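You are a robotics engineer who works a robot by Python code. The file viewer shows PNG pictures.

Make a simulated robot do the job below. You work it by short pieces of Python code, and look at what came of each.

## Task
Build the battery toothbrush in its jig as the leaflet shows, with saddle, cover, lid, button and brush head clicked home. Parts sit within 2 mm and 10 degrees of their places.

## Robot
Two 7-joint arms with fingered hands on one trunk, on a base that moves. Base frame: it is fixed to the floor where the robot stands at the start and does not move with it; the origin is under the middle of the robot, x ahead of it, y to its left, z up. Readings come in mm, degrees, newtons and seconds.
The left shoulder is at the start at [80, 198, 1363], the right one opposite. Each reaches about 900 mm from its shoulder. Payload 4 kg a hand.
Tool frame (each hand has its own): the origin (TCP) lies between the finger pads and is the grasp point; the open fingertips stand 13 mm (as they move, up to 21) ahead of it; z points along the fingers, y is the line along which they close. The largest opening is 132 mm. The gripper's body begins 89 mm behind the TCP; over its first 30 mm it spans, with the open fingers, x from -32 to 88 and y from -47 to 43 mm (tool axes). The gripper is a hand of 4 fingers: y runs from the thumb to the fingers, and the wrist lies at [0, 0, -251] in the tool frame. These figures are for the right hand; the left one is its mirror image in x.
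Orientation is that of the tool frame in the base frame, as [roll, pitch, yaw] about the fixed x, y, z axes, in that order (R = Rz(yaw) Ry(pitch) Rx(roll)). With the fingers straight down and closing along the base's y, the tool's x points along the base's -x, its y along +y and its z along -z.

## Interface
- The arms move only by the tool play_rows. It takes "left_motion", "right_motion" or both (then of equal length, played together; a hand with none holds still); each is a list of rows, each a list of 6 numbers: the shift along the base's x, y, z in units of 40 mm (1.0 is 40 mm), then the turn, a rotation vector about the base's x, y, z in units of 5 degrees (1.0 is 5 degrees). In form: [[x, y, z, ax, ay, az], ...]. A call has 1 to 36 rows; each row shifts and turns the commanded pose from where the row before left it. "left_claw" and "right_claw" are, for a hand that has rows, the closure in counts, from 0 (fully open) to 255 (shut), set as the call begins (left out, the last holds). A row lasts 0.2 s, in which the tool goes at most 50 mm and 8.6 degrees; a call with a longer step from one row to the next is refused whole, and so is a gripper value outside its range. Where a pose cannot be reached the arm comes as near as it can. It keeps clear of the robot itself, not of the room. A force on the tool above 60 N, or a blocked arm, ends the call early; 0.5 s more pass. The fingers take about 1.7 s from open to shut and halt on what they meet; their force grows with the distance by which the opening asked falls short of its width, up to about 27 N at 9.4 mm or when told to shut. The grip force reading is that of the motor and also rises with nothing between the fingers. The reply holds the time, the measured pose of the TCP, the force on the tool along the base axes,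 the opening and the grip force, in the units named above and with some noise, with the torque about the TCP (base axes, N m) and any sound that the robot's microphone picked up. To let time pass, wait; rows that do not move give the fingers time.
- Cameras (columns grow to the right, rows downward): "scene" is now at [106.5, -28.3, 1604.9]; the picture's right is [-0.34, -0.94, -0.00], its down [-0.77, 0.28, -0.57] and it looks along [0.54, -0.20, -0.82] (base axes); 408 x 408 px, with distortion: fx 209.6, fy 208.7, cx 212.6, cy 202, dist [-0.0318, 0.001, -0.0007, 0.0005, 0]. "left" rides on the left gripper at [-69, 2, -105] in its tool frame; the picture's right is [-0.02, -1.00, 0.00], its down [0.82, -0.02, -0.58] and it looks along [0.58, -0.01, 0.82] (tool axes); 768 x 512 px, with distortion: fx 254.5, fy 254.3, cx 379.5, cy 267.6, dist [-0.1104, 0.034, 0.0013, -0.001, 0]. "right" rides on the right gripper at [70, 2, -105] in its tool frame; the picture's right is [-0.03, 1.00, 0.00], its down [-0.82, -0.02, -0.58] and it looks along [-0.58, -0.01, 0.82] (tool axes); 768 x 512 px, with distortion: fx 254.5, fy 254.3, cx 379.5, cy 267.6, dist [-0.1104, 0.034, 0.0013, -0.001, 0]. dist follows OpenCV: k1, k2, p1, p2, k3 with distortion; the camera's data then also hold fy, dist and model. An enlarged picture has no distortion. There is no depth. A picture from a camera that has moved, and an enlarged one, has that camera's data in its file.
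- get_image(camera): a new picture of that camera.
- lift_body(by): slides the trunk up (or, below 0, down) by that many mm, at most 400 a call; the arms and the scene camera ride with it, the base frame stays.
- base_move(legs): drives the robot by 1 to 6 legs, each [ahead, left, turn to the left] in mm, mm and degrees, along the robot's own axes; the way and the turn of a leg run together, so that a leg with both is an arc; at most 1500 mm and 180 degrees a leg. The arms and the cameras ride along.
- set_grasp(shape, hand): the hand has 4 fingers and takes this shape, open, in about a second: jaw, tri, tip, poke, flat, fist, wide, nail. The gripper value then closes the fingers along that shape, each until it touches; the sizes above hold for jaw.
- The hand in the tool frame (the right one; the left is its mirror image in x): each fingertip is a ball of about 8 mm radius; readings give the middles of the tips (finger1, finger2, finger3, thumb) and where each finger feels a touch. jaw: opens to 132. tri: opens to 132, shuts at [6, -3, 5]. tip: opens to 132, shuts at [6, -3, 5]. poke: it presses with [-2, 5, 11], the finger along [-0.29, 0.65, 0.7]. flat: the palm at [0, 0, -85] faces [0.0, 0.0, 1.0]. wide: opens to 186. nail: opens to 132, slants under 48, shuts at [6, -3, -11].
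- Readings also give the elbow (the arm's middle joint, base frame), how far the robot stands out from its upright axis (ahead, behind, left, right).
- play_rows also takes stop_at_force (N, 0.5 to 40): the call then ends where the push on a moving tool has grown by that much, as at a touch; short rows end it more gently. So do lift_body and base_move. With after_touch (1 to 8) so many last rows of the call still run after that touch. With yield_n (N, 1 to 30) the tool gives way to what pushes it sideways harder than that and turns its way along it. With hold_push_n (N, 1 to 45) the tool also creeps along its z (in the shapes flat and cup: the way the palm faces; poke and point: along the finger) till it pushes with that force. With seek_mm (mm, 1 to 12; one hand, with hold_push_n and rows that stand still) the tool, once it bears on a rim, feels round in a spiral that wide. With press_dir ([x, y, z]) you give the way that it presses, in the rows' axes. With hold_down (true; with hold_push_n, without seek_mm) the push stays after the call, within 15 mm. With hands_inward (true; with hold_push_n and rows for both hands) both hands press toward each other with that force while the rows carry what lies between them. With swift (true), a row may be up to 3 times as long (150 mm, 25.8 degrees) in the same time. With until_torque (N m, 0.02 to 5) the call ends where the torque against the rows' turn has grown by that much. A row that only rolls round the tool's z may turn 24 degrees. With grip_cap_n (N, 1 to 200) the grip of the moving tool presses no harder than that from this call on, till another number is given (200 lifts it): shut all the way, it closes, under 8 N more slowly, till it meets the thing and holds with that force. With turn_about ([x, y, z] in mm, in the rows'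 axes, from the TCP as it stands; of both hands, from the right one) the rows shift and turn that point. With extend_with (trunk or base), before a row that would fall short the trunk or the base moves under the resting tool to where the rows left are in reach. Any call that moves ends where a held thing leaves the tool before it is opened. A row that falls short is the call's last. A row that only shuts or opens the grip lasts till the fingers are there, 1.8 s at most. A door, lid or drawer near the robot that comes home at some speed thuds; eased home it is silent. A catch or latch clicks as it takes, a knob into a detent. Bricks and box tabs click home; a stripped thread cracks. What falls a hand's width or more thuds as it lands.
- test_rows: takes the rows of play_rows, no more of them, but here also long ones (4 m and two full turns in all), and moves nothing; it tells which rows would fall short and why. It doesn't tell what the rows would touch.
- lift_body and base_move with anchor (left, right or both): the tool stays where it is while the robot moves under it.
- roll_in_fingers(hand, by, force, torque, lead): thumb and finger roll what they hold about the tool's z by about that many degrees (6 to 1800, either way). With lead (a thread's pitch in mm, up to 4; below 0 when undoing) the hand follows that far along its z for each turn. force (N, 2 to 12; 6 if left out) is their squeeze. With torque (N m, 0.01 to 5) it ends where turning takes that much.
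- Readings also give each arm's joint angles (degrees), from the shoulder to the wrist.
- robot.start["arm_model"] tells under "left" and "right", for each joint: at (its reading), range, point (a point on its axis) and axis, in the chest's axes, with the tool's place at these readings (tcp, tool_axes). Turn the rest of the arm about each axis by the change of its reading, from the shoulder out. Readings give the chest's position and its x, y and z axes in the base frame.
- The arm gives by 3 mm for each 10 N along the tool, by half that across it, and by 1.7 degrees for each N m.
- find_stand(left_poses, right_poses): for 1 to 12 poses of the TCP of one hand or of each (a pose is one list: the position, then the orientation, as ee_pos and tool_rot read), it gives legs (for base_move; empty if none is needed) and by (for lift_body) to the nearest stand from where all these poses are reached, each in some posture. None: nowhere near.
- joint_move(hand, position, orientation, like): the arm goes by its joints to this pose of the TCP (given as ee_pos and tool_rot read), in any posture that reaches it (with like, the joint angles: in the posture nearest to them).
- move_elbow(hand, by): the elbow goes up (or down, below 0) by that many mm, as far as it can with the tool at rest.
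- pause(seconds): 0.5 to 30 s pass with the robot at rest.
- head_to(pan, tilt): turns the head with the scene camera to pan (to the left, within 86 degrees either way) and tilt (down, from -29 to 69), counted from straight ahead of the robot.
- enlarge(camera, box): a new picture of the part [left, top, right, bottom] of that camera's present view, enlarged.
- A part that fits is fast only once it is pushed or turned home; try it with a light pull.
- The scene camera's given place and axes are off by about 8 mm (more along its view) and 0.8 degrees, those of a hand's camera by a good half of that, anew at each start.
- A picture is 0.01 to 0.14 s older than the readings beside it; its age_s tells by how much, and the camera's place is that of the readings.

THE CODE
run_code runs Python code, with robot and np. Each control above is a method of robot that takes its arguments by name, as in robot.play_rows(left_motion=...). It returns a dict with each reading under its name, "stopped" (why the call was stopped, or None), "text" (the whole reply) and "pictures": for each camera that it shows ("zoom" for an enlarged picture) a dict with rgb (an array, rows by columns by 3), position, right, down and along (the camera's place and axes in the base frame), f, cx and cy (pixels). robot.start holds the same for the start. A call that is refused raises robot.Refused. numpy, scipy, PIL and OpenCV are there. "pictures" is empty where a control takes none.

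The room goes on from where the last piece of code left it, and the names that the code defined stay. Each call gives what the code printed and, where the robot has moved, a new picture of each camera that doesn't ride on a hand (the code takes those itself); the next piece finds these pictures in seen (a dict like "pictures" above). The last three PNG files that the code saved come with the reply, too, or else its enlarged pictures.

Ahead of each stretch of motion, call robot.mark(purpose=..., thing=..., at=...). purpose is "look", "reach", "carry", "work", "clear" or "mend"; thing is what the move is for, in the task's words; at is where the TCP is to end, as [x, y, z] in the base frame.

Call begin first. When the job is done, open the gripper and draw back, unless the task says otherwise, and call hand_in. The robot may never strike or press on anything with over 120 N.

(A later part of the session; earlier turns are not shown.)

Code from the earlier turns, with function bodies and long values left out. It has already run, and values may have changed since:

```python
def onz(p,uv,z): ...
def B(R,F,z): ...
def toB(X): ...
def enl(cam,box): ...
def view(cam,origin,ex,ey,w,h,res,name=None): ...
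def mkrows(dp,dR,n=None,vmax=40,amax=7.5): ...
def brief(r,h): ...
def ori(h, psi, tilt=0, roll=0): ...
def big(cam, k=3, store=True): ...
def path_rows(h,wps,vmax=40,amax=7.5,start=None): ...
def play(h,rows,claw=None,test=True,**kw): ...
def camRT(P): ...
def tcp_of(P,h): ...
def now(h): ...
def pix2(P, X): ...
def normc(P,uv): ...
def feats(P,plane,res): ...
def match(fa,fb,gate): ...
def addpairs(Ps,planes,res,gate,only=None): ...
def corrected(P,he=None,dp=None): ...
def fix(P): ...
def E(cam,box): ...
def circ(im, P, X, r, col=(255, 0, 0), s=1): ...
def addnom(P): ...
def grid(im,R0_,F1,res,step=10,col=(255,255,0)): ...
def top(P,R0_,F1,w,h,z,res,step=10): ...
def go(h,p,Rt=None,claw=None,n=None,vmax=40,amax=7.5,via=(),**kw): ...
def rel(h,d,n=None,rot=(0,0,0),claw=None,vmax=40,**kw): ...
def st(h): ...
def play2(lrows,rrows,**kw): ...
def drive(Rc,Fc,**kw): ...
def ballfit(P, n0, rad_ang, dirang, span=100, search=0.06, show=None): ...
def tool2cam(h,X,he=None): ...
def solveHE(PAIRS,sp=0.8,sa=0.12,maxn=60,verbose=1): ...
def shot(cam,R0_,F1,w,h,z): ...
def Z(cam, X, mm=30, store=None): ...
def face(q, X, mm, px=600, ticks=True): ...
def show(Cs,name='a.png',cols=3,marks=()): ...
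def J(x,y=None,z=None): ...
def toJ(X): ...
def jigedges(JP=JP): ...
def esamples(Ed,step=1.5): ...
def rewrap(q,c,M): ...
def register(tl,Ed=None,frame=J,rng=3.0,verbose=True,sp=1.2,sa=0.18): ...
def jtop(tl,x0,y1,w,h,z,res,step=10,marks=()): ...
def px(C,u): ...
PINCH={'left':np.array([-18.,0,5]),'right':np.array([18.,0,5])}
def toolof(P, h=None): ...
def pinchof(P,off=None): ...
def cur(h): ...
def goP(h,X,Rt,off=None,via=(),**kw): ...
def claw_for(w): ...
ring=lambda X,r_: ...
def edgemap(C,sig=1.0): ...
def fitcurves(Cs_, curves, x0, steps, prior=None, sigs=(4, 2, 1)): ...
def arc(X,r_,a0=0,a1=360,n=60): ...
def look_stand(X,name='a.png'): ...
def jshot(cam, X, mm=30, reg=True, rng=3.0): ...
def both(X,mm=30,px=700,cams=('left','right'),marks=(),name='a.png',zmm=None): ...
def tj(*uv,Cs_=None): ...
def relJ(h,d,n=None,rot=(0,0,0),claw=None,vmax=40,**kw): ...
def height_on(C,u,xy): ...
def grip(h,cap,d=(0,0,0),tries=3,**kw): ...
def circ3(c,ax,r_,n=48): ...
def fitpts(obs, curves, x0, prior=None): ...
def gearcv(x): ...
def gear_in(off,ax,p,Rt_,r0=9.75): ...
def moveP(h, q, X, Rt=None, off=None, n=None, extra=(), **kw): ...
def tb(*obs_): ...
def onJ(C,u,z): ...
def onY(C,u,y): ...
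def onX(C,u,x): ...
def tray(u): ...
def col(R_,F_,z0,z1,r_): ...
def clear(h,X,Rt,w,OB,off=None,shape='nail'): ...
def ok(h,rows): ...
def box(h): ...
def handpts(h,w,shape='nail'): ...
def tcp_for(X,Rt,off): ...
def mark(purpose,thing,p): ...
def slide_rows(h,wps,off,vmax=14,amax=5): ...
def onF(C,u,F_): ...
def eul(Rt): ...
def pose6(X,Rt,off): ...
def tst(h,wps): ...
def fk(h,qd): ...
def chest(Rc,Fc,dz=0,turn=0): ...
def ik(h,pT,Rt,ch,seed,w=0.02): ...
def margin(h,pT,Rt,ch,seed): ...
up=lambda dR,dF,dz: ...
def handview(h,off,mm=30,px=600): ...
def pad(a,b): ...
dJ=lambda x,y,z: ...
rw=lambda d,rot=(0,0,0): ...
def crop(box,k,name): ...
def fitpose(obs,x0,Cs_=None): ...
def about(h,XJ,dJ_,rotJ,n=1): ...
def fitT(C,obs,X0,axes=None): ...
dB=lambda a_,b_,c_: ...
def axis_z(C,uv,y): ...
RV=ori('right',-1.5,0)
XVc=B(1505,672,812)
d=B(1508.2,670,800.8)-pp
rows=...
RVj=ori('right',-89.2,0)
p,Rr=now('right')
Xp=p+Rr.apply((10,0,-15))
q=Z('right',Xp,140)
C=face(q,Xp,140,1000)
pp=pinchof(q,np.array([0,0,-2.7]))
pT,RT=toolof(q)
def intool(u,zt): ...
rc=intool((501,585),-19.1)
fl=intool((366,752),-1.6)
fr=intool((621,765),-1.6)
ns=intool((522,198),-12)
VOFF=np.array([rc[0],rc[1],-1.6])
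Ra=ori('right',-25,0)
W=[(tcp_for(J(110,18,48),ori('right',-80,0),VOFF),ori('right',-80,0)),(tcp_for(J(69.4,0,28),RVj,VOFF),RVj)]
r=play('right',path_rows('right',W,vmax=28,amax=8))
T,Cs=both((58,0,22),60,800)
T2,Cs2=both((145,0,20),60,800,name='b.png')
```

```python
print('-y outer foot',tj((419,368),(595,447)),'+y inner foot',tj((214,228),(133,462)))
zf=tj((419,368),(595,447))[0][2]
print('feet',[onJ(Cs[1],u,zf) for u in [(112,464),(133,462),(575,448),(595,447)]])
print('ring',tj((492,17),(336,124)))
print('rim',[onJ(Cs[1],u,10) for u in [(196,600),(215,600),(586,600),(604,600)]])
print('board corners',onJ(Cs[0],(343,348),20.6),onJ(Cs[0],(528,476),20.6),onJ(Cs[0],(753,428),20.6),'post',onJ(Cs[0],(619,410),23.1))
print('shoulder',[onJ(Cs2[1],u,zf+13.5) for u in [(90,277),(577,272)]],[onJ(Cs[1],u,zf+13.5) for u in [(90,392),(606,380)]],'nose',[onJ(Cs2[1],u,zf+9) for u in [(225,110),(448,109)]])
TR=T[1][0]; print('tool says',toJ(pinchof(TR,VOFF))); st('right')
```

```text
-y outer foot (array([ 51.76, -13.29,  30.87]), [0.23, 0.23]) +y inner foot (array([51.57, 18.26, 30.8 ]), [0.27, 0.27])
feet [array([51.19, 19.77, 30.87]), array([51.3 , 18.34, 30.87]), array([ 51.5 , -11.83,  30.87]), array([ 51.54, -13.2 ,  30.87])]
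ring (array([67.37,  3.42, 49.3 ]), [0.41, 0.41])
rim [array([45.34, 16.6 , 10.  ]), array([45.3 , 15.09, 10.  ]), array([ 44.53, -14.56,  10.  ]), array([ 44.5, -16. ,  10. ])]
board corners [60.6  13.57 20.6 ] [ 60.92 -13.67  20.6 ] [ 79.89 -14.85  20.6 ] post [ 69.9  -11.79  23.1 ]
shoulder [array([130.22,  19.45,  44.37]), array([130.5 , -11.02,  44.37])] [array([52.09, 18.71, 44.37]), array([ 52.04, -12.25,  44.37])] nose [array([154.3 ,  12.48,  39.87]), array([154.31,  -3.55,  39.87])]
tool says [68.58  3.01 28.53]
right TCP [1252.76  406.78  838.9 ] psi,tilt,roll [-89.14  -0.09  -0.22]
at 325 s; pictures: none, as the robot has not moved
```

```python
rows=about('right',(51.6,3.25,30.8),(2.0,-3.05,-8.0),(0,0,-0.8),3)
r=play('right',rows,stop_at_force=3)
T,Cs=both((58,0,20),56,900)
T2,Cs2=both((135,0,20),70,800,cams=('right',),name='b.png')
```

```text
t=326.4 right B=[1253.94  403.08  829.8 ] rot=[-179.7   -0.1  114.1] F=[0.03 0.31 0.5 ] w=29.2 g=12.5 stop=None right joints allow a turn about the tool's z of: [50.0, -320.0]
left reg [0.29 2.52 1.55] [-0.03  0.12  0.04] score 0.45 cam [ -54.11 -199.32  124.8 ]
right reg [-1.45  1.47  1.64] [ 0.08  0.12 -0.09] score 0.41 cam [ 26.25  -1.54 123.29]
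right reg [-1.36  1.51  1.65] [ 0.06  0.16 -0.09] score 0.41 cam [ 26.34  -1.5  123.3 ]
at 326 s; pictures: scene, a.png, b.png
```

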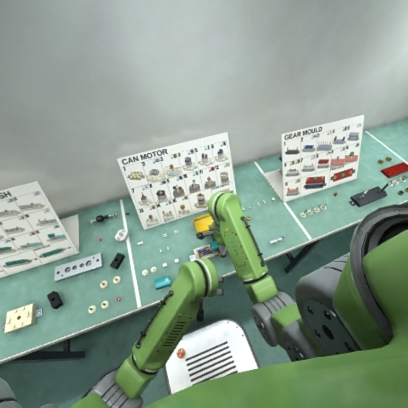

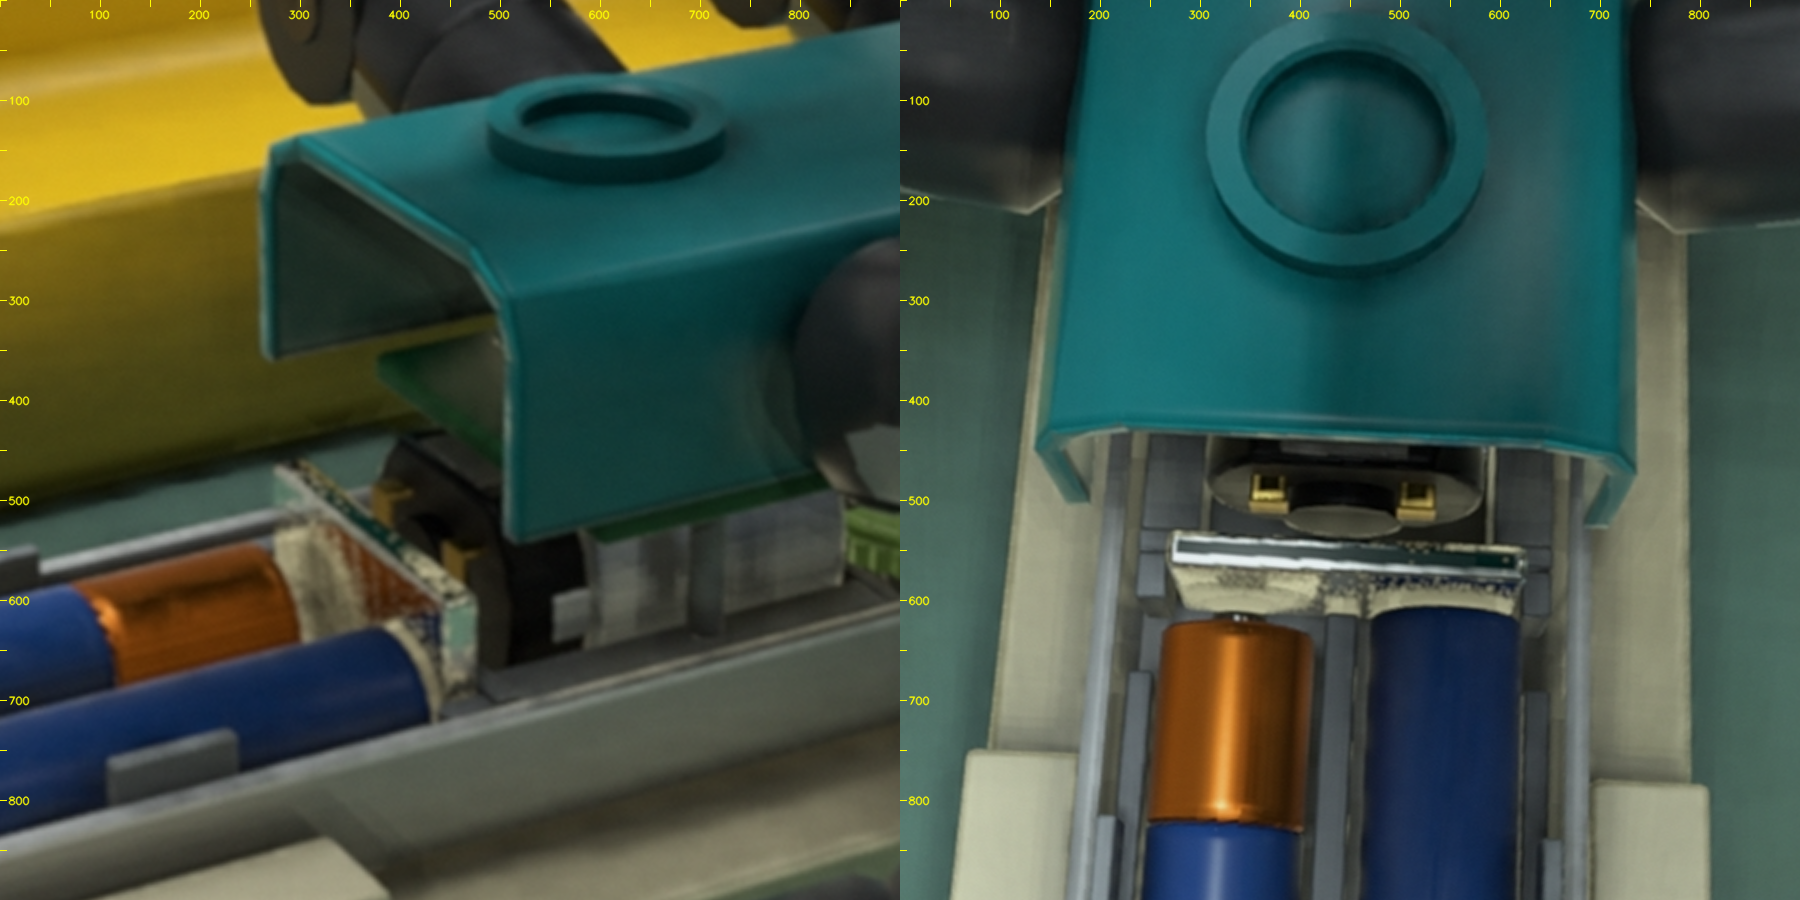

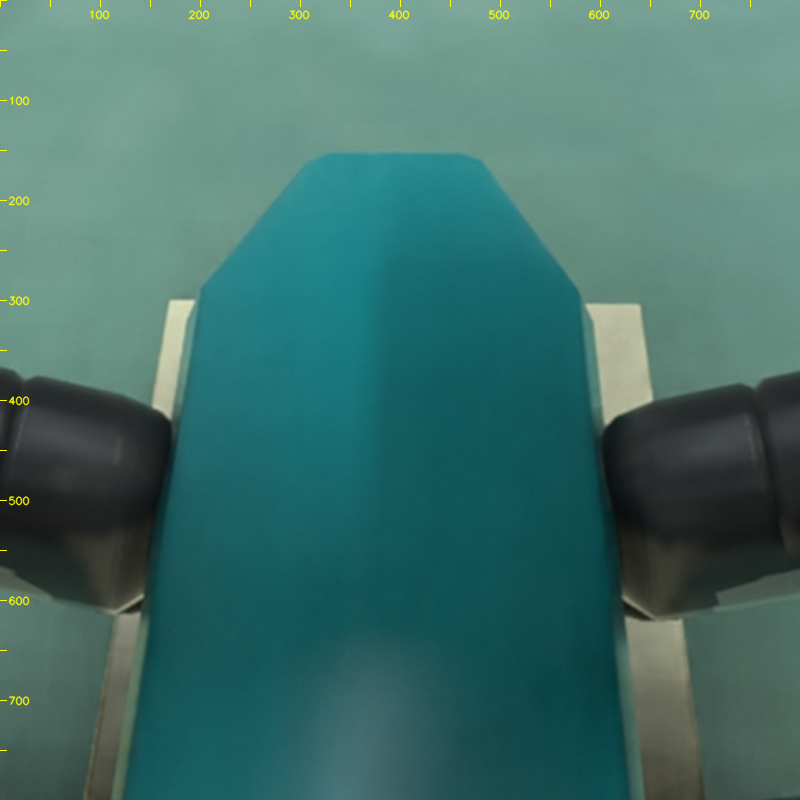

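```python
a_=tj((522,544),(707,528)); b_=tj((273,361),(188,502)); print('-y outer foot',a_,'+y inner foot',b_)
zf=a_[0][2]
ft=[onJ(Cs[1],u,zf) for u in [(164,502),(188,502),(685,527),(707,528)]]; print('feet',ft,np.mean(ft,axis=0))
print('ring',tj((607,117),(447,137)))
rim=[onJ(Cs[1],u,10) for u in [(188,650),(208,650),(668,680),(688,680)]]; print('rim',rim,np.mean(rim,axis=0))
print('blocks',[onJ(Cs[1],u,9.8) for u in [(238,596),(650,612)]])
print('plate corner',tj((444,601),(626,570)),tj((274,470),(271,553)))
sh=[onJ(Cs2[0],u,zf+14) for u in [(202,288),(580,291)]]; s0=[onJ(Cs[1],u,zf+14) for u in [(148,430),(728,458)]]; print('shoulder',sh,np.mean(sh,axis=0),np.mean(s0,axis=0),'nose',[onJ(Cs2[0],u,zf+7) for u in [(307,162),(485,163)]])
print('jig front corners',[onJ(Cs2[0],u,6) for u in [(169,300),(640,305)]])
print('board near-left',onJ(Cs[0],(594,544),19.0),'far-left',onJ(Cs[0],(378,357),20.6),'post',onY(Cs[0],(706,600),-12))
```

```text
-y outer foot (array([ 53.64, -15.95,  21.19]), [0.23, 0.23]) +y inner foot (array([53.66, 15.75, 20.97]), [0.08, 0.08])
feet [array([53.45, 17.2 , 21.19]), array([53.52, 15.74, 21.19]), array([ 53.41, -14.53,  21.19]), array([ 53.41, -15.86,  21.19])] [53.45  0.64 21.19]
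ring (array([69.44,  0.66, 39.66]), [0.06, 0.06])
rim [array([46.43, 16.69, 10.  ]), array([46.49, 15.38, 10.  ]), array([ 45.97, -14.93,  10.  ]), array([ 46.04, -16.24,  10.  ])] [46.23  0.23 10.  ]
blocks [array([50.25, 13.73,  9.8 ]), array([ 50.5, -13.7,   9.8])]
plate corner (array([ 51.52, -11.37,  16.13]), [0.26, 0.26]) (array([51.67, 11.18, 15.57]), [0.26, 0.26])
shoulder [array([131.77,  15.78,  35.19]), array([131.81, -14.48,  35.19])] [131.79   0.65  35.19] [53.61  0.44 35.19] nose [array([158.77,   9.05,  28.19]), array([158.84,  -7.73,  28.19])]
jig front corners [array([164.67,  24.8 ,   6.  ]), array([164.54, -24.96,   6.  ])]
board near-left [ 59.95 -14.15  19.  ] far-left [60.39 13.74 20.6 ] post [ 69.49 -12.    11.95]
at 326 s; pictures: none, as the robot has not moved
```

```python
rows=about('right',(60,0.6,21),(0,-0.5,0),(0,0,-0.15),1)+[rw(dJ(0,0,-1.2))]*10
r=play('right',rows,stop_at_force=4); print(r.get('right_touch'))
T,Cs=both((58,0,16),56,900)
```

```text
t=328.6 right B=[1255.57  402.79  824.3 ] rot=[-179.7   -0.1  113.5] F=[ 0.2  -0.53 -0.1 ] w=29.2 g=12.2 stop=stopped in row 8 (right hand): the force on the tool changed by as much as was asked; the commanded pose now lies on the row's line, as far along as the tool got right joints allow a turn about the tool's z of: [50.0, -320.0] | stopped in row 8 (right hand): the force on the tool changed by as much as was asked; the commanded pose now lies on the row's line, as far along as the tool got
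[[18.0, 15.8, -11.2], [-18.4, 16.5, -10.5], [-18.2, -16.2, -11.8], [16.7, -17.6, -11.1]]
left reg [-0.13  1.9   2.34] [-0.03  0.38 -0.2 ] score 0.46 cam [ -54.62 -199.9   125.59]
right reg [-1.29  2.4   0.7 ] [ 0.11  0.01 -0.1 ] score 0.42 cam [ 26.29  -1.01 118.46]
at 329 s; pictures: scene, a.png
```

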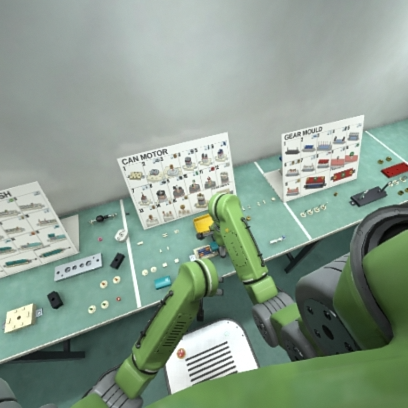

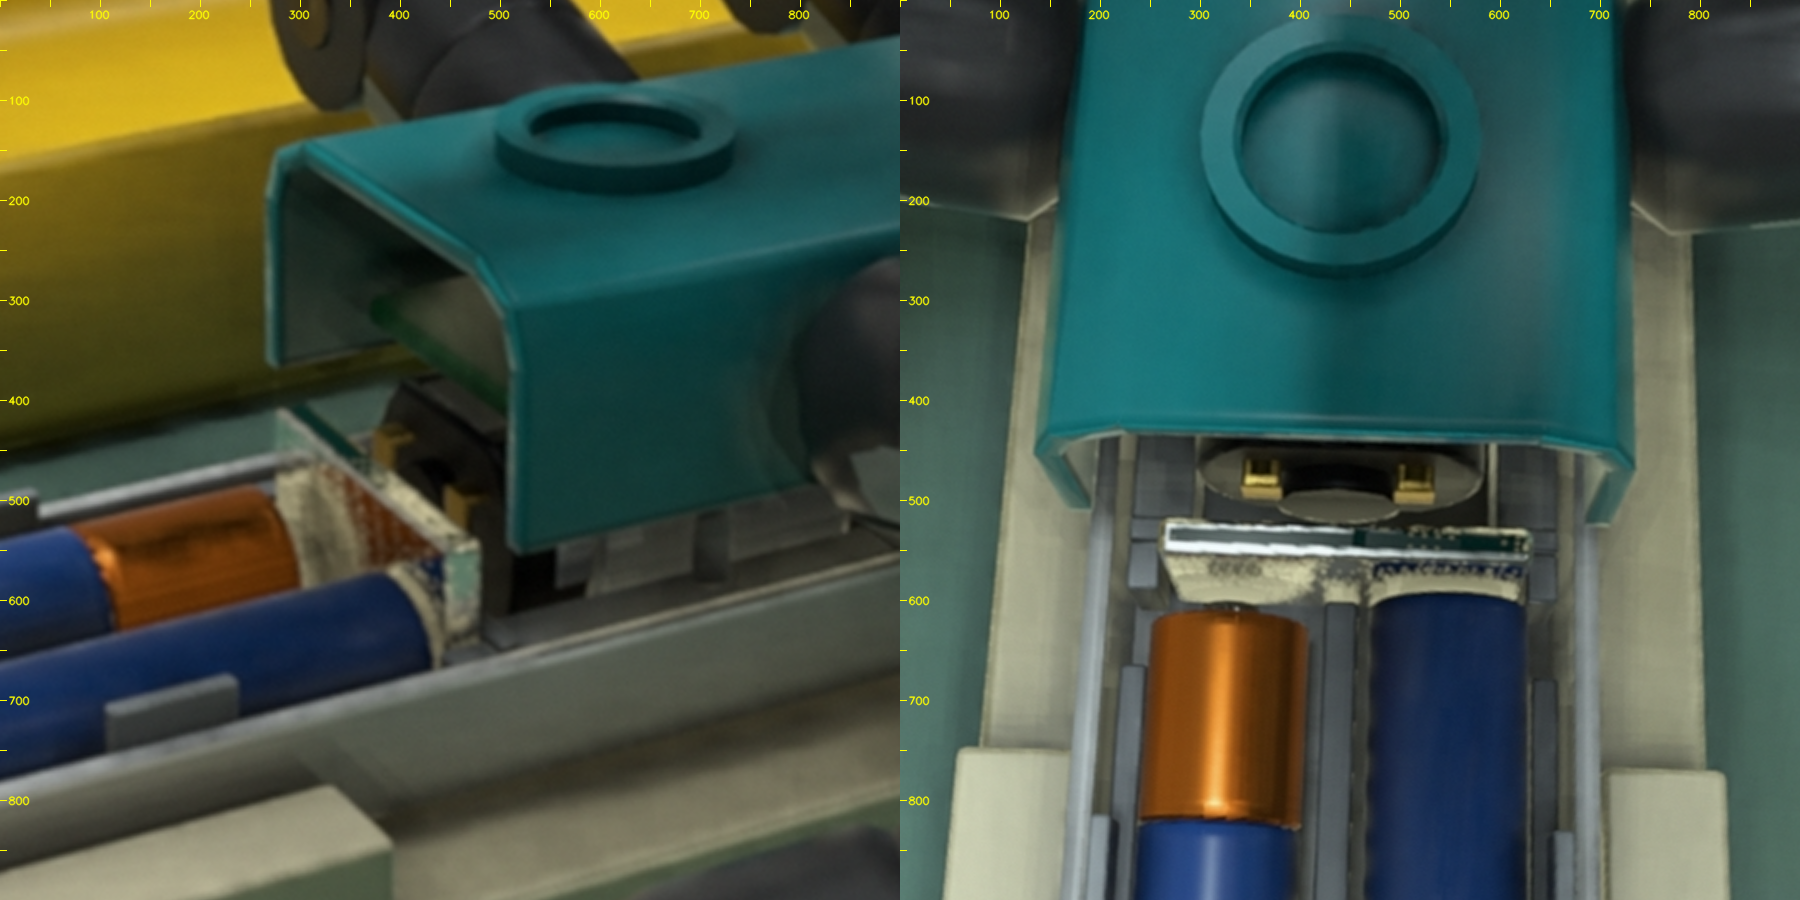

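```python
print(r['right_ft_torque'])
a_=tj((524,553),(707,524)); b_=tj((279,367),(190,509)); print('-y outer foot',a_,'+y inner foot',b_)
zf=a_[0][2]
ft=[onJ(Cs[1],u,zf) for u in [(166,508),(190,509),(686,523),(707,524)]]; print('feet',np.mean(ft,axis=0))
rim=[onJ(Cs[1],u,10) for u in [(178,650),(198,650),(677,680),(698,680)]]; print('rim',np.mean(rim,axis=0))
z0=r['right_ee_pos'][2]
r=play('right',[[0]*6]*5,hold_push_n=4)
def ftJ(r,h):
    F=np.array(r.get(h+'_mean force',r[h+'_ft_force'])); M=np.array(r[h+'_ft_torque'])
    f=toJ(J(0,0,0)+F); m=toJ(J(0,0,0)+M); return np.round(f,2),np.round(m,3)
print(ftJ(r,'right'),z0,r['right_ee_pos'][2])
T,Cs=both((58,0,16),56,900)
```

```text
[-0.02, 0.01, -0.02]
-y outer foot (array([ 53.75, -15.94,  16.82]), [0.26, 0.26]) +y inner foot (array([53.85, 15.7 , 16.29]), [0.28, 0.28])
feet [53.48  0.62 16.82]
rim [45.54  0.39 10.  ]
t=329.8 right B=[1254.01  402.72  818.9 ] rot=[-179.7   -0.1  113.7] F=[ 0.17 -0.84  3.3 ] w=29.2 g=11.4 stop=None right joints allow a turn about the tool's z of: [50.0, -310.0]
(array([ 0.22, -0.03,  0.62]), array([-0.01, -0.05, -0.01])) 824.3 818.9
left reg [-0.95  1.62  1.74] [-0.04 -0.26 -0.04] score 0.49 cam [ -55.51 -200.58  124.99]
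right reg [-1.05  1.62  0.44] [ 0.02  0.15 -0.  ] score 0.46 cam [ 26.45  -1.21 112.88]
at 331 s; pictures: scene, a.png
```

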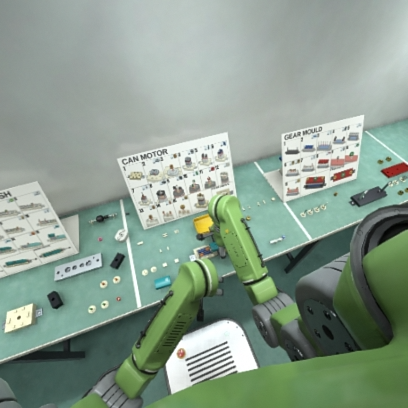

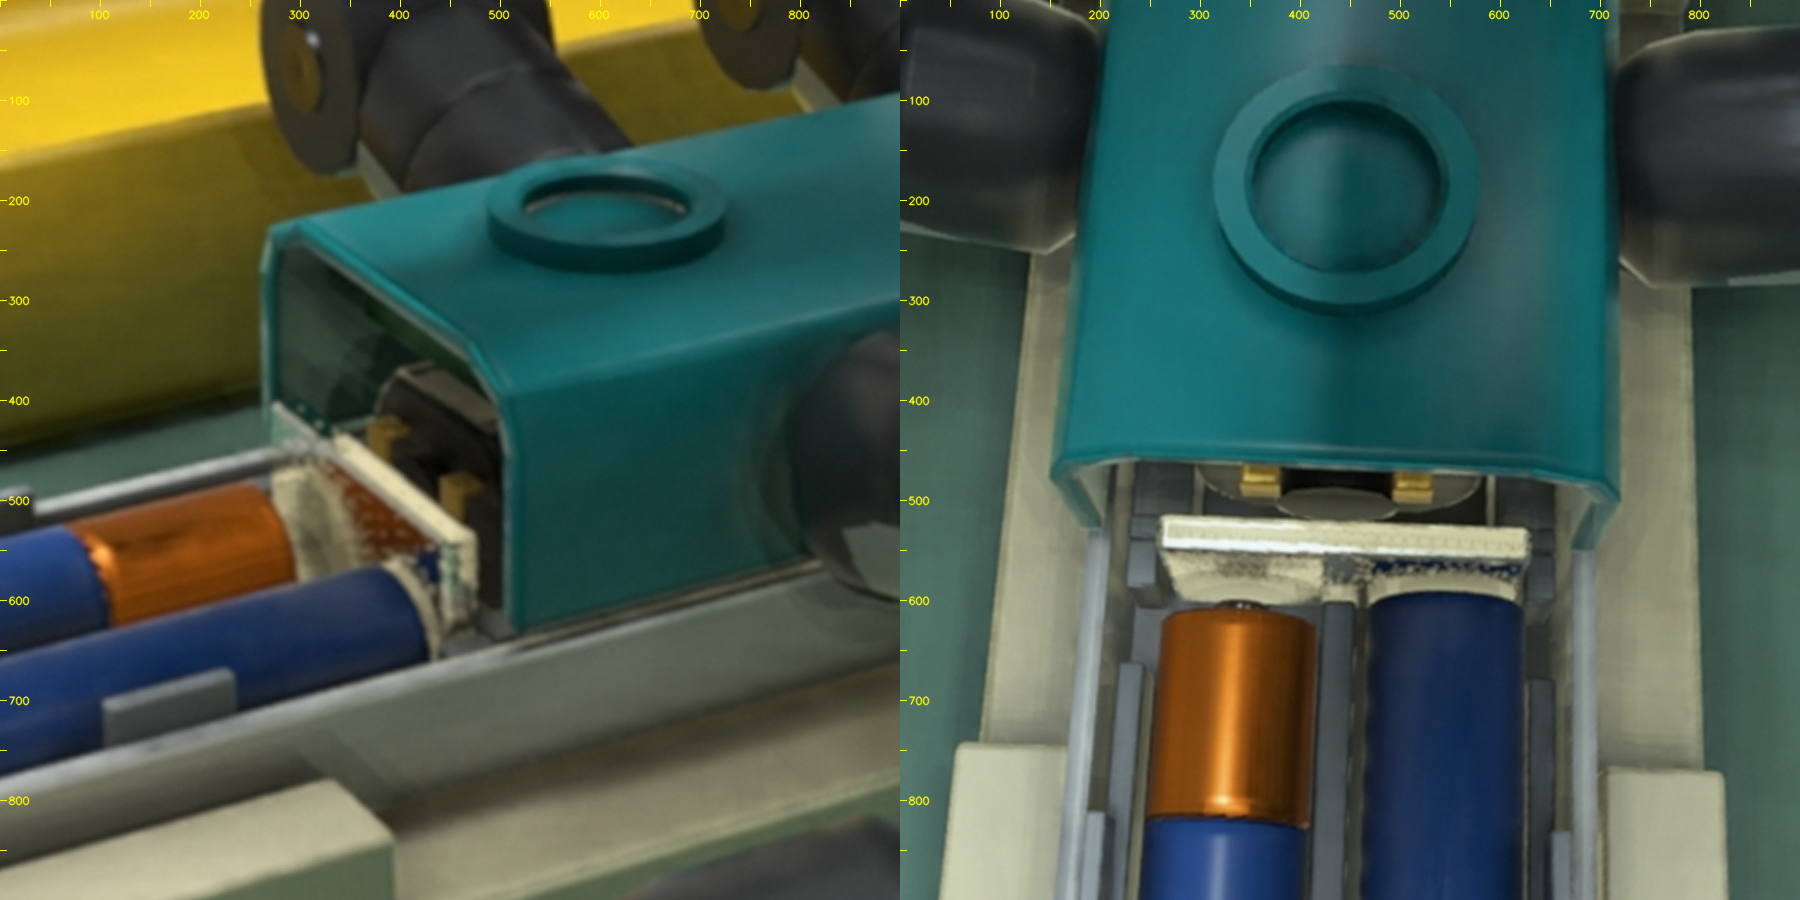

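```python
mark('work','cover',now('right')[0]-np.array([0,0,1]))
r=play('right',[[0]*6]*8,claw=255,grip_cap_n=22,hold_push_n=15)
print(ftJ(r,'right'),r['right_ee_pos'][2],r.get('right_touch'))
T,Cs=both((58,0,16),56,900)
```

```text
t=332.8 right B=[1255.53  402.7   817.5 ] rot=[179.8  -0.2 113.9] F=[ 2.34 -3.11 13.3 ] w=29.7 g=21.8 stop=None right joints allow a turn about the tool's z of: [40.0, -310.0] | heard: snap
(array([ 1.6 , -2.74, 12.84]), array([-0.04, -0.03,  0.08])) 817.5 [[18.2, 15.8, -10.2], [-18.2, 15.8, -8.9], [-19.0, -17.1, -10.2], [21.6, -17.4, -7.7]]
left reg [-0.43  0.99  1.3 ] [-0.05 -0.1  -0.26] score 0.46 cam [ -56.19 -201.2   125.26]
right reg [-2.12  0.89  1.83] [ 0.    0.16 -0.01] score 0.46 cam [ 26.93  -2.   111.23]
at 334 s; pictures: scene, a.png
```

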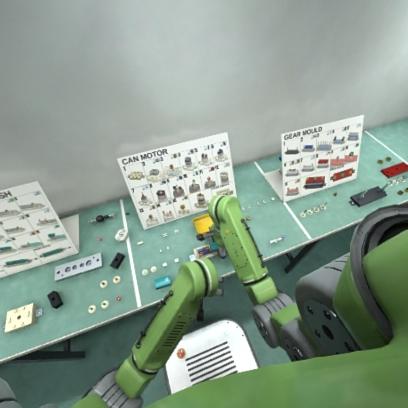

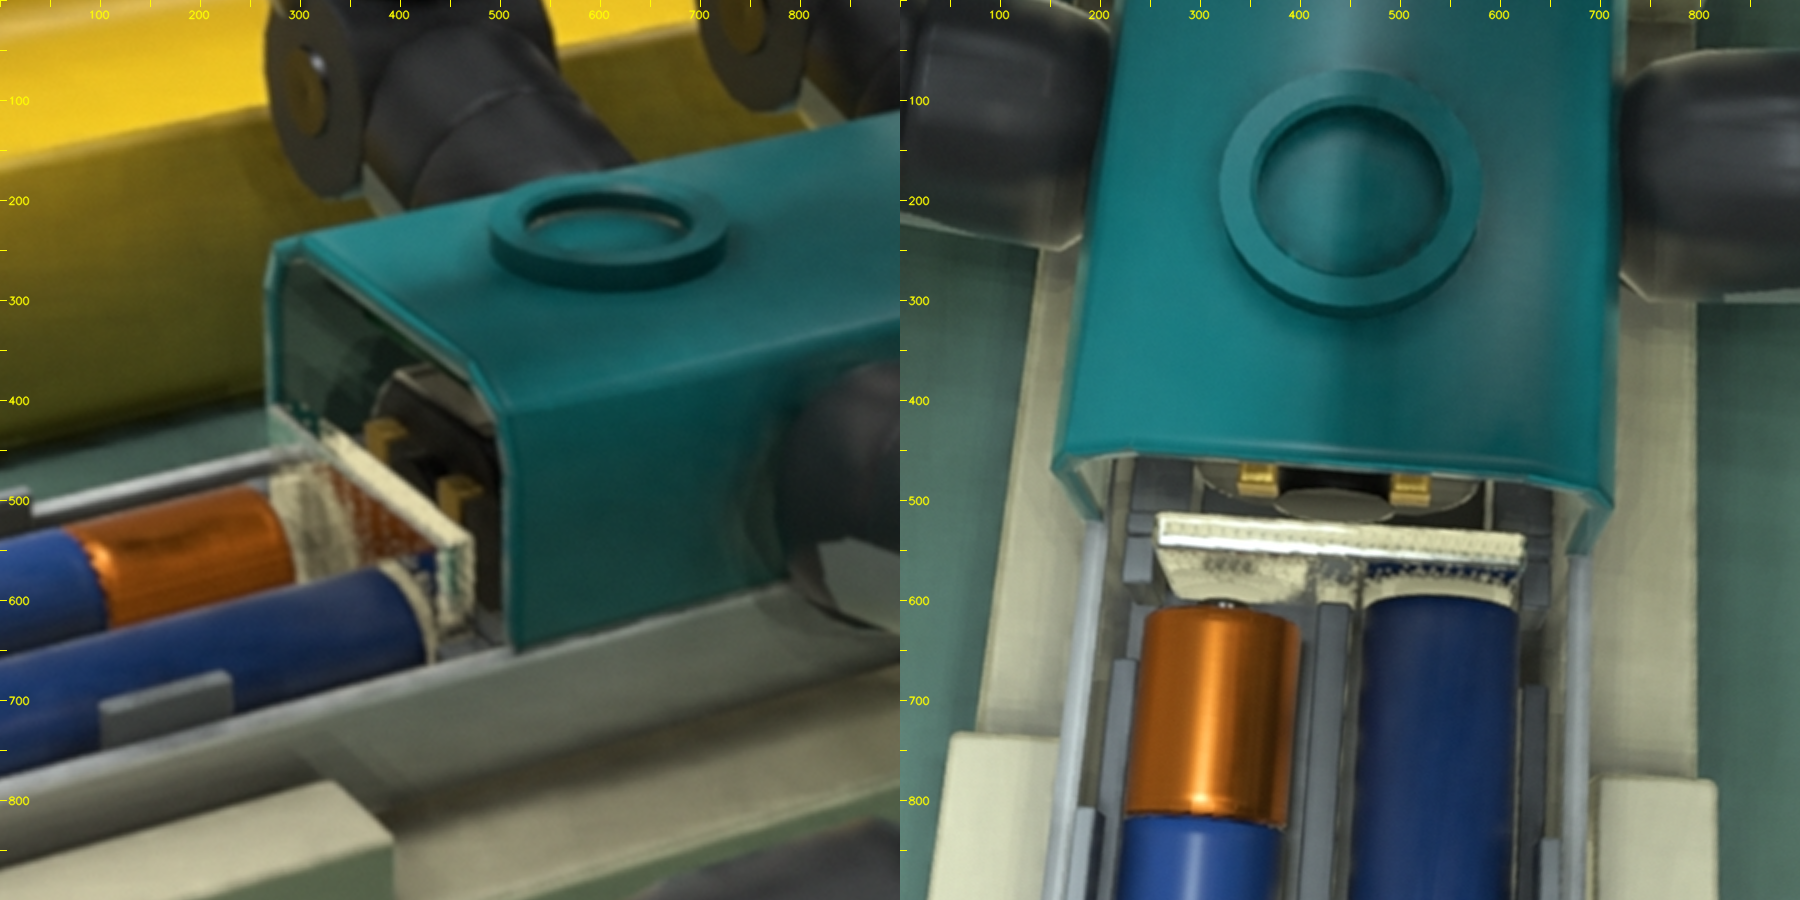

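```python
Cb=Cs[0]
r=play('right',[rw((0,0,1.5)),rw((0,0,1.5)),[0]*6,[0]*6],grip_cap_n=10)
print(ftJ(r,'right'),r['right_ee_pos'][2])
T,Cs=both((58,0,16),56,800,cams=('left',))
```

```text
t=334.6 right B=[1255.3   402.69  818.  ] rot=[180.    0.  113.8] F=[ 0.82 -0.36  6.7 ] w=29.2 g=10.6 stop=None right joints allow a turn about the tool's z of: [40.0, -310.0]
(array([1.18, 0.03, 6.45]), array([-0.01, -0.09, -0.04])) 818.0
left reg [0.53 1.27 0.67] [-0.1  -0.2  -0.18] score 0.47 cam [ -55.83 -200.31  124.73]
at 335 s; pictures: scene, a.png
```

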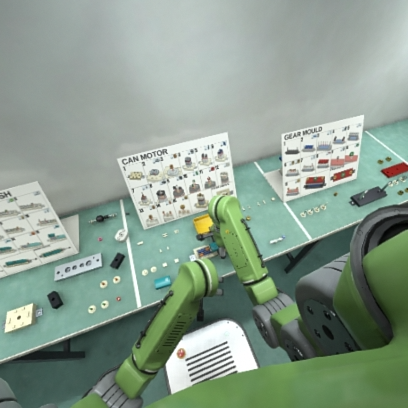

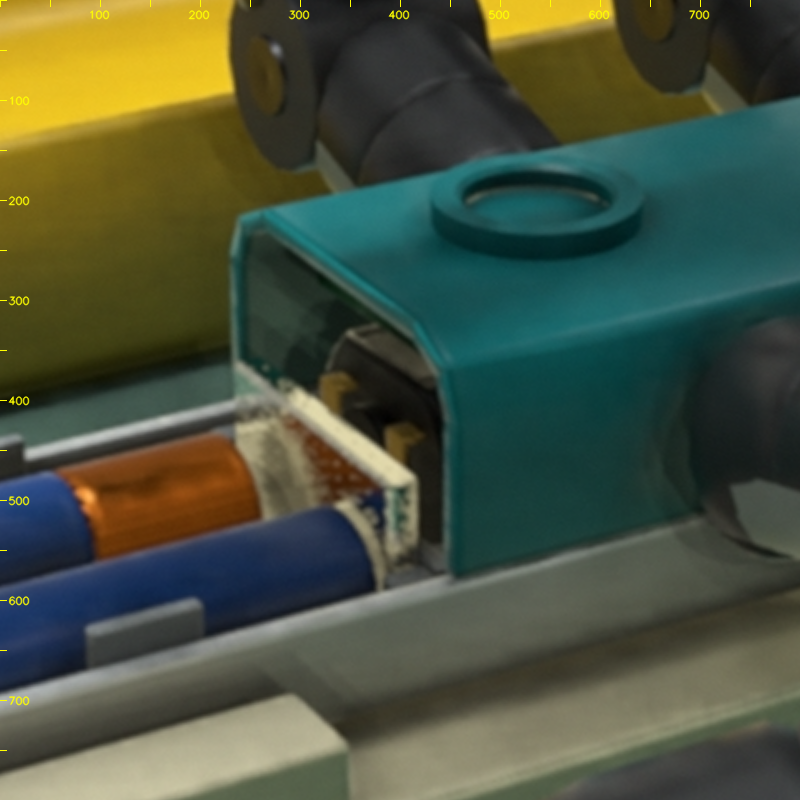

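```python
r=play('right',[rw((0,0,2.2)),rw((0,0,2.0)),[0]*6,[0]*6])
print(ftJ(r,'right'),r['right_ee_pos'][2])
T,Cs=both((58,0,16),56,800,cams=('left',))
```

```text
t=335.9 right B=[1253.58  401.27  819.1 ] rot=[-179.8    0.   113.7] F=[-0.59 -0.83  0.5 ] w=29.4 g=9.2 stop=None right joints allow a turn about the tool's z of: [50.0, -310.0]
(array([0.08, 0.13, 0.02]), array([-0.  , -0.1 , -0.02])) 819.1
left reg [0.3  1.51 0.36] [-0.08 -0.33 -0.19] score 0.47 cam [ -56.12 -199.72  124.41]
at 336 s; pictures: scene, a.png
```

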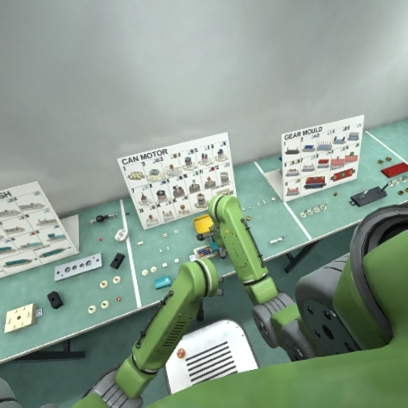

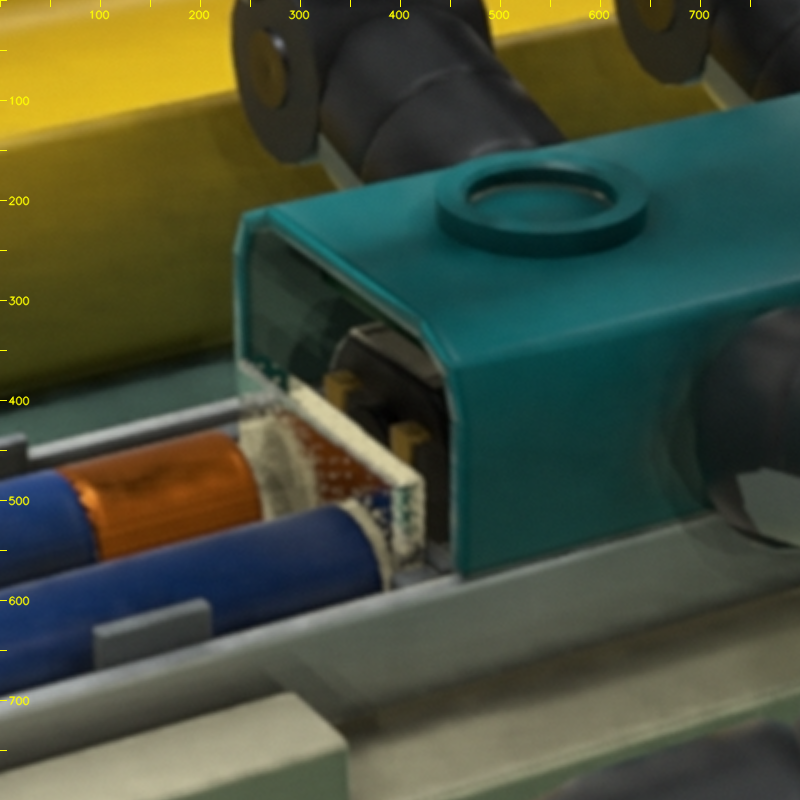

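```python
r=play('right',[rw((0,0,1.4)),[0]*6,[0]*6])
print(ftJ(r,'right'),r['right_ee_pos'][2])
T,Cs=both((58,0,16),56,800,cams=('left',))
```

```text
t=336.8 right B=[1254.06  402.59  820.2 ] rot=[-179.8   -0.1  113.7] F=[-0.69  0.42 -0.9 ] w=29.4 g=10.1 stop=None right joints allow a turn about the tool's z of: [50.0, -310.0]
(array([ 0.17, -0.25, -1.02]), array([ 0.  , -0.04, -0.01])) 820.2
left reg [ 0.81  1.51 -1.05] [ 0.03 -0.28  0.09] score 0.49 cam [ -54.63 -198.76  123.6 ]
at 337 s; pictures: scene, a.png
```

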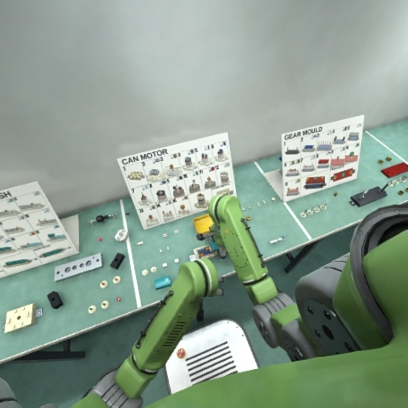

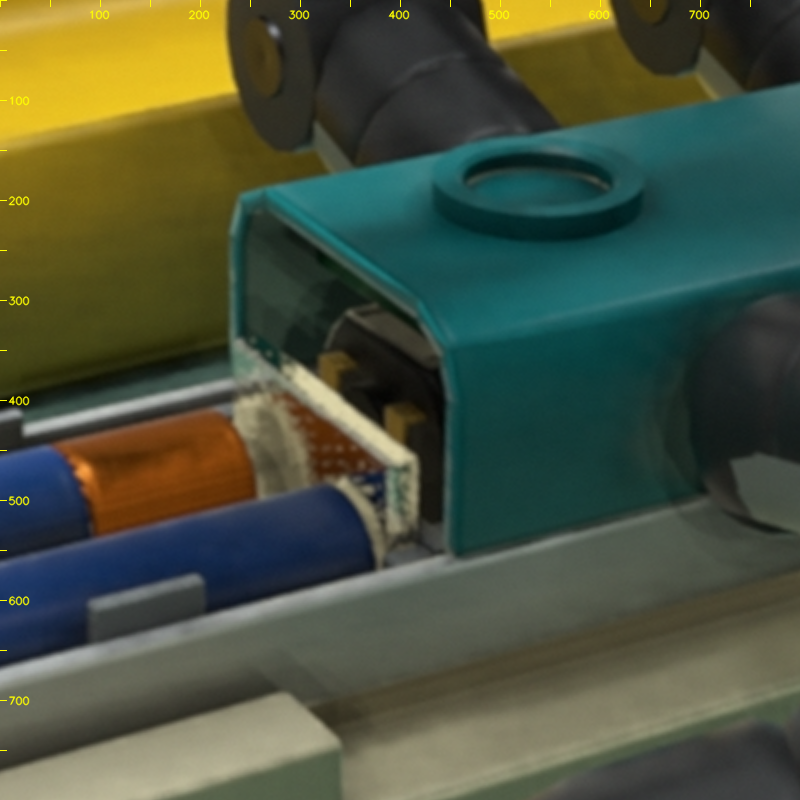

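```python
r=play('right',[rw((0,0,-1.0)),rw((0,0,-0.8)),rw((0,0,-0.5))]); print(ftJ(r,'right'))
RH=ori('right',90,0); pH=B(1476,351,845)
mark('clear','cover',pH)
r=play('right',[[0]*6,[0]*6,rw((0,0,1))],claw=claw_for(38),grip_cap_n=200)
p0,R0=now('right')
rrows=list(path_rows('right',[(p0+np.array([0,0,24]),R0),(p0+dJ(50,0,38),ori('right',-60,0)),(B(1420,380,856),ori('right',30,0)),(pH,RH)],vmax=20,amax=8.4))
RU=ori('left',-22,0); XU=B(1103,334,800)
lrows=list(path_rows('left',[(tcp_for(XU+np.array([0,0,38])+dB(6,-10,0),RU,PINCH['left']),RU),(tcp_for(XU+np.array([0,0,17]),RU,PINCH['left']),RU)],vmax=10,amax=4))
print(len(lrows),len(rrows))
lrows=[[0]*6]*(len(rrows)-len(lrows))+lrows
mark('reach','button',tcp_for(XU,RU,PINCH['left']))
r=play2(lrows,rrows,left_claw=claw_for(16),right_claw=claw_for(22))
XUc=XU+np.array([0,0,5])
q=Z('left',XUc,36); C=face(q,XUc,36,800); pp=pinchof(q); print(toB(pp))
q2=Z('right',XUc,50); C2=face(q2,XUc,50,800)
show([C,C2],'s1.png',2,marks=[np.array([pp[0],pp[1],809])])
T,Cs=both((120,0,16),90,900,cams=('right',),name='s2.png')
```

```text
t=341.7 right B=[1254.81  402.8   819.2 ] rot=[-179.8   -0.1  113.7] F=[-0.54  0.02  1.2 ] w=29.0 g=9.8 stop=None right joints allow a turn about the tool's z of: [50.0, -310.0]
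(array([-0.54,  0.03,  1.2 ]), array([-0.  , -0.01,  0.01]))
t=343.6 right B=[1254.9   402.76  819.1 ] rot=[-179.8   -0.1  113.7] F=[-0.09  0.04  0.1 ] w=37.0 g=0.1 stop=None right joints allow a turn about the tool's z of: [50.0, -310.0]
11 25
t=348.9 left B=[1109.21  350.55  814.1 ] rot=[179.9   0.1   2.1] F=[ 0.34  0.28 -0.3 ] w=15.6 g=0.0 stop=None left joints allow a turn about the tool's z of: [240.0, -120.0] | right joints allow a turn about the tool's z of: [280.0, -90.0]
t=348.9 right B=[1477.33  351.14  844.1 ] rot=[180.    0.2 -66.2] F=[ 0.3  -1.55  0.4 ] w=20.6 g=0.1 stop=None left joints allow a turn about the tool's z of: [240.0, -120.0] | right joints allow a turn about the tool's z of: [280.0, -90.0]
[1102.78  335.92  817.22]
right reg [-0.77  1.46  0.39] [0.03 0.04 0.02] score 0.5 cam [388.24 -51.23 137.21]
at 349 s; pictures: scene, s1.png, s2.png
```

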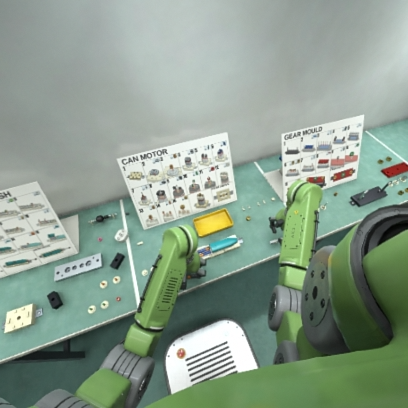

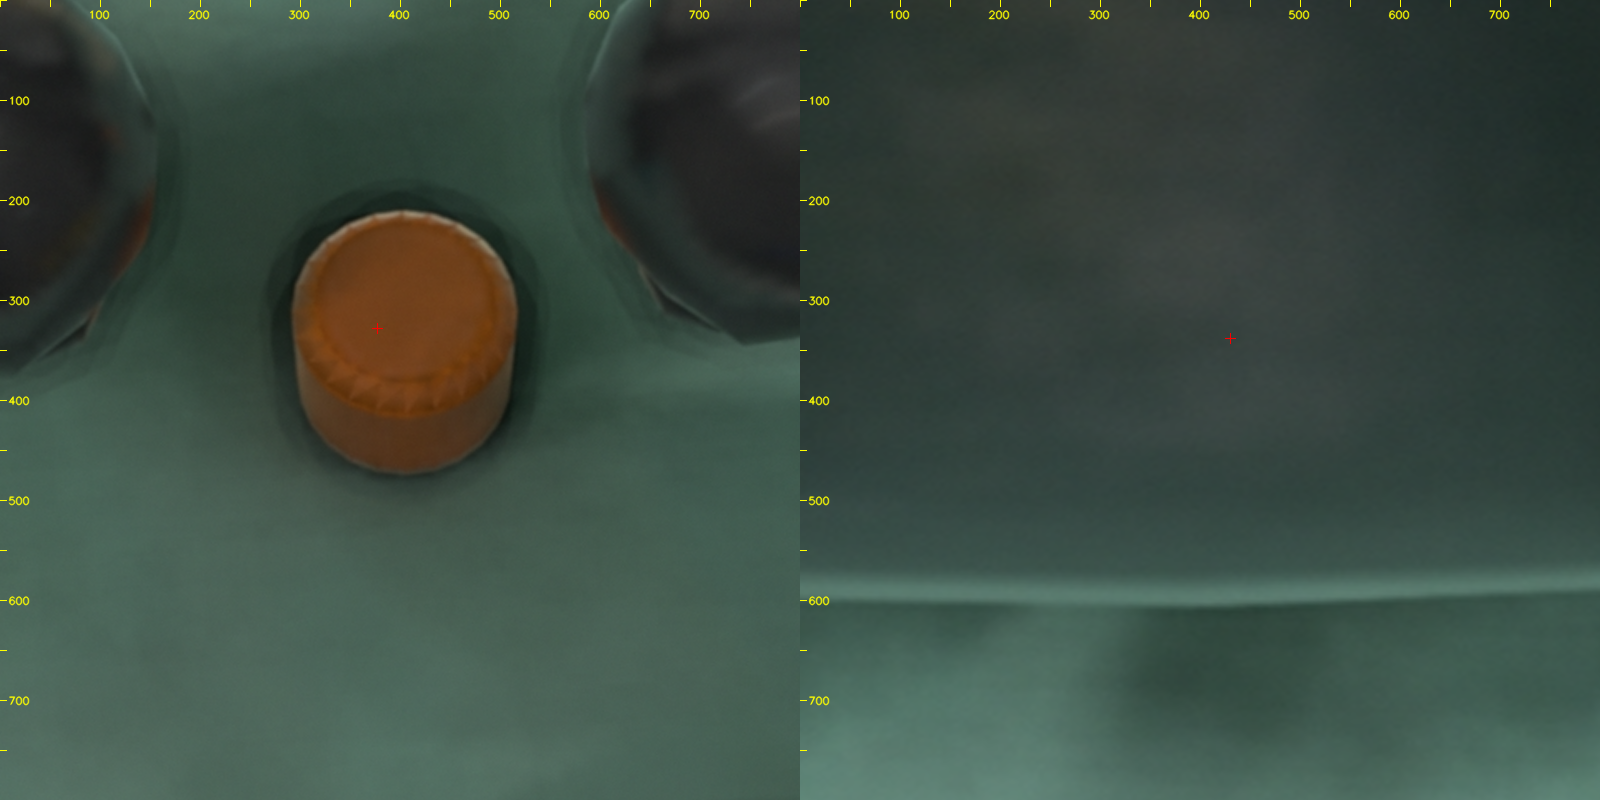

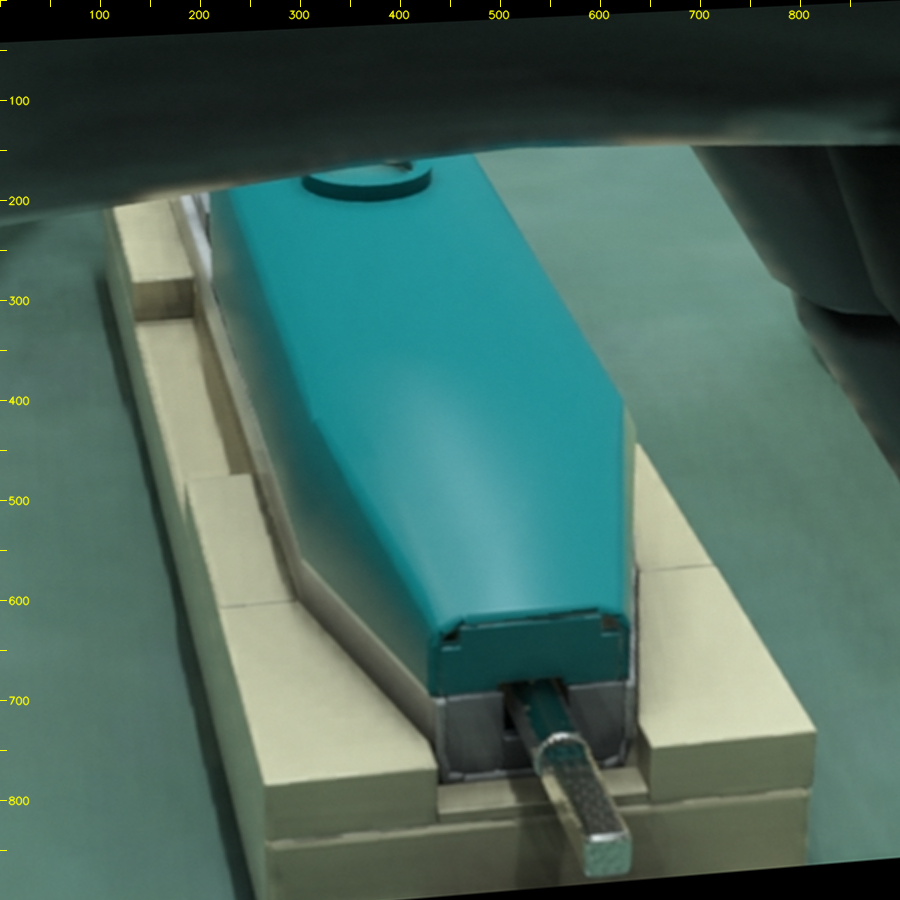

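```python
fb=onz(C,(405,474),800); pc=np.array(C['position']); Lh=(fb-pc); Lh[2]=0; Lh/=np.linalg.norm(Lh)
print('shoulder height',height_on(C,(405,416),fb[:2]))
D_=np.linalg.norm(onz(C,(292,315),807)-onz(C,(517,315),807)); print('D',D_)
cen=fb+Lh*D_/2; print('centre',toB(cen),'top',height_on(C,(405,298),cen[:2]),'top dia',np.linalg.norm(onz(C,(318,298),808.3)-onz(C,(493,298),808.3)))
print('nose',onJ(Cs[0],(530,612),17.3),onX(Cs[0],(530,613),160.4),onX(Cs[0],(608,856),185.8), onX(Cs[0],(584,840),185.8),onX(Cs[0],(631,872),185.8))
```

```text
shoulder height 806.7510473232903
D 10.081001794514203
centre [1104.69  337.04  800.  ] top 808.2937785986319 top dia 7.766588738203741
nose [158.88  -0.2   17.3 ] [160.4   -0.54  18.  ] [185.8    0.55   8.49] [185.8   -1.49  10.24] [185.8    2.52   6.74]
at 349 s; pictures: none, as the robot has not moved
```

```python
Xt=cen.copy(); Xt[2]=805.1; d=Xt-pp; print(toB(pp+d)-toB(pp))
r=play('left',[rw(d*np.array([1,1,0.35])),rw(d*np.array([0,0,0.4])),rw(d*np.array([0,0,0.25]))],stop_at_force=4)
XUc=cen+np.array([0,0,5])
q=Z('left',XUc,36); C=face(q,XUc,36,800); pp=pinchof(q); print(toB(pp)); st('left')
show([C],'a.png',1,marks=[pp])
```

```text
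[  1.91   1.12 -12.12]
t=350.0 left B=[1110.21  353.06  802.9 ] rot=[179.9   0.1   2.1] F=[ 0.76 -0.01  0.5 ] w=15.6 g=0.0 stop=None left joints allow a turn about the tool's z of: [240.0, -110.0]
[1103.55  336.7   805.59]
left TCP [1110.18  353.43  802.89] psi,tilt,roll [-21.64  -0.01   0.16]
at 350 s; pictures: scene, a.png
```

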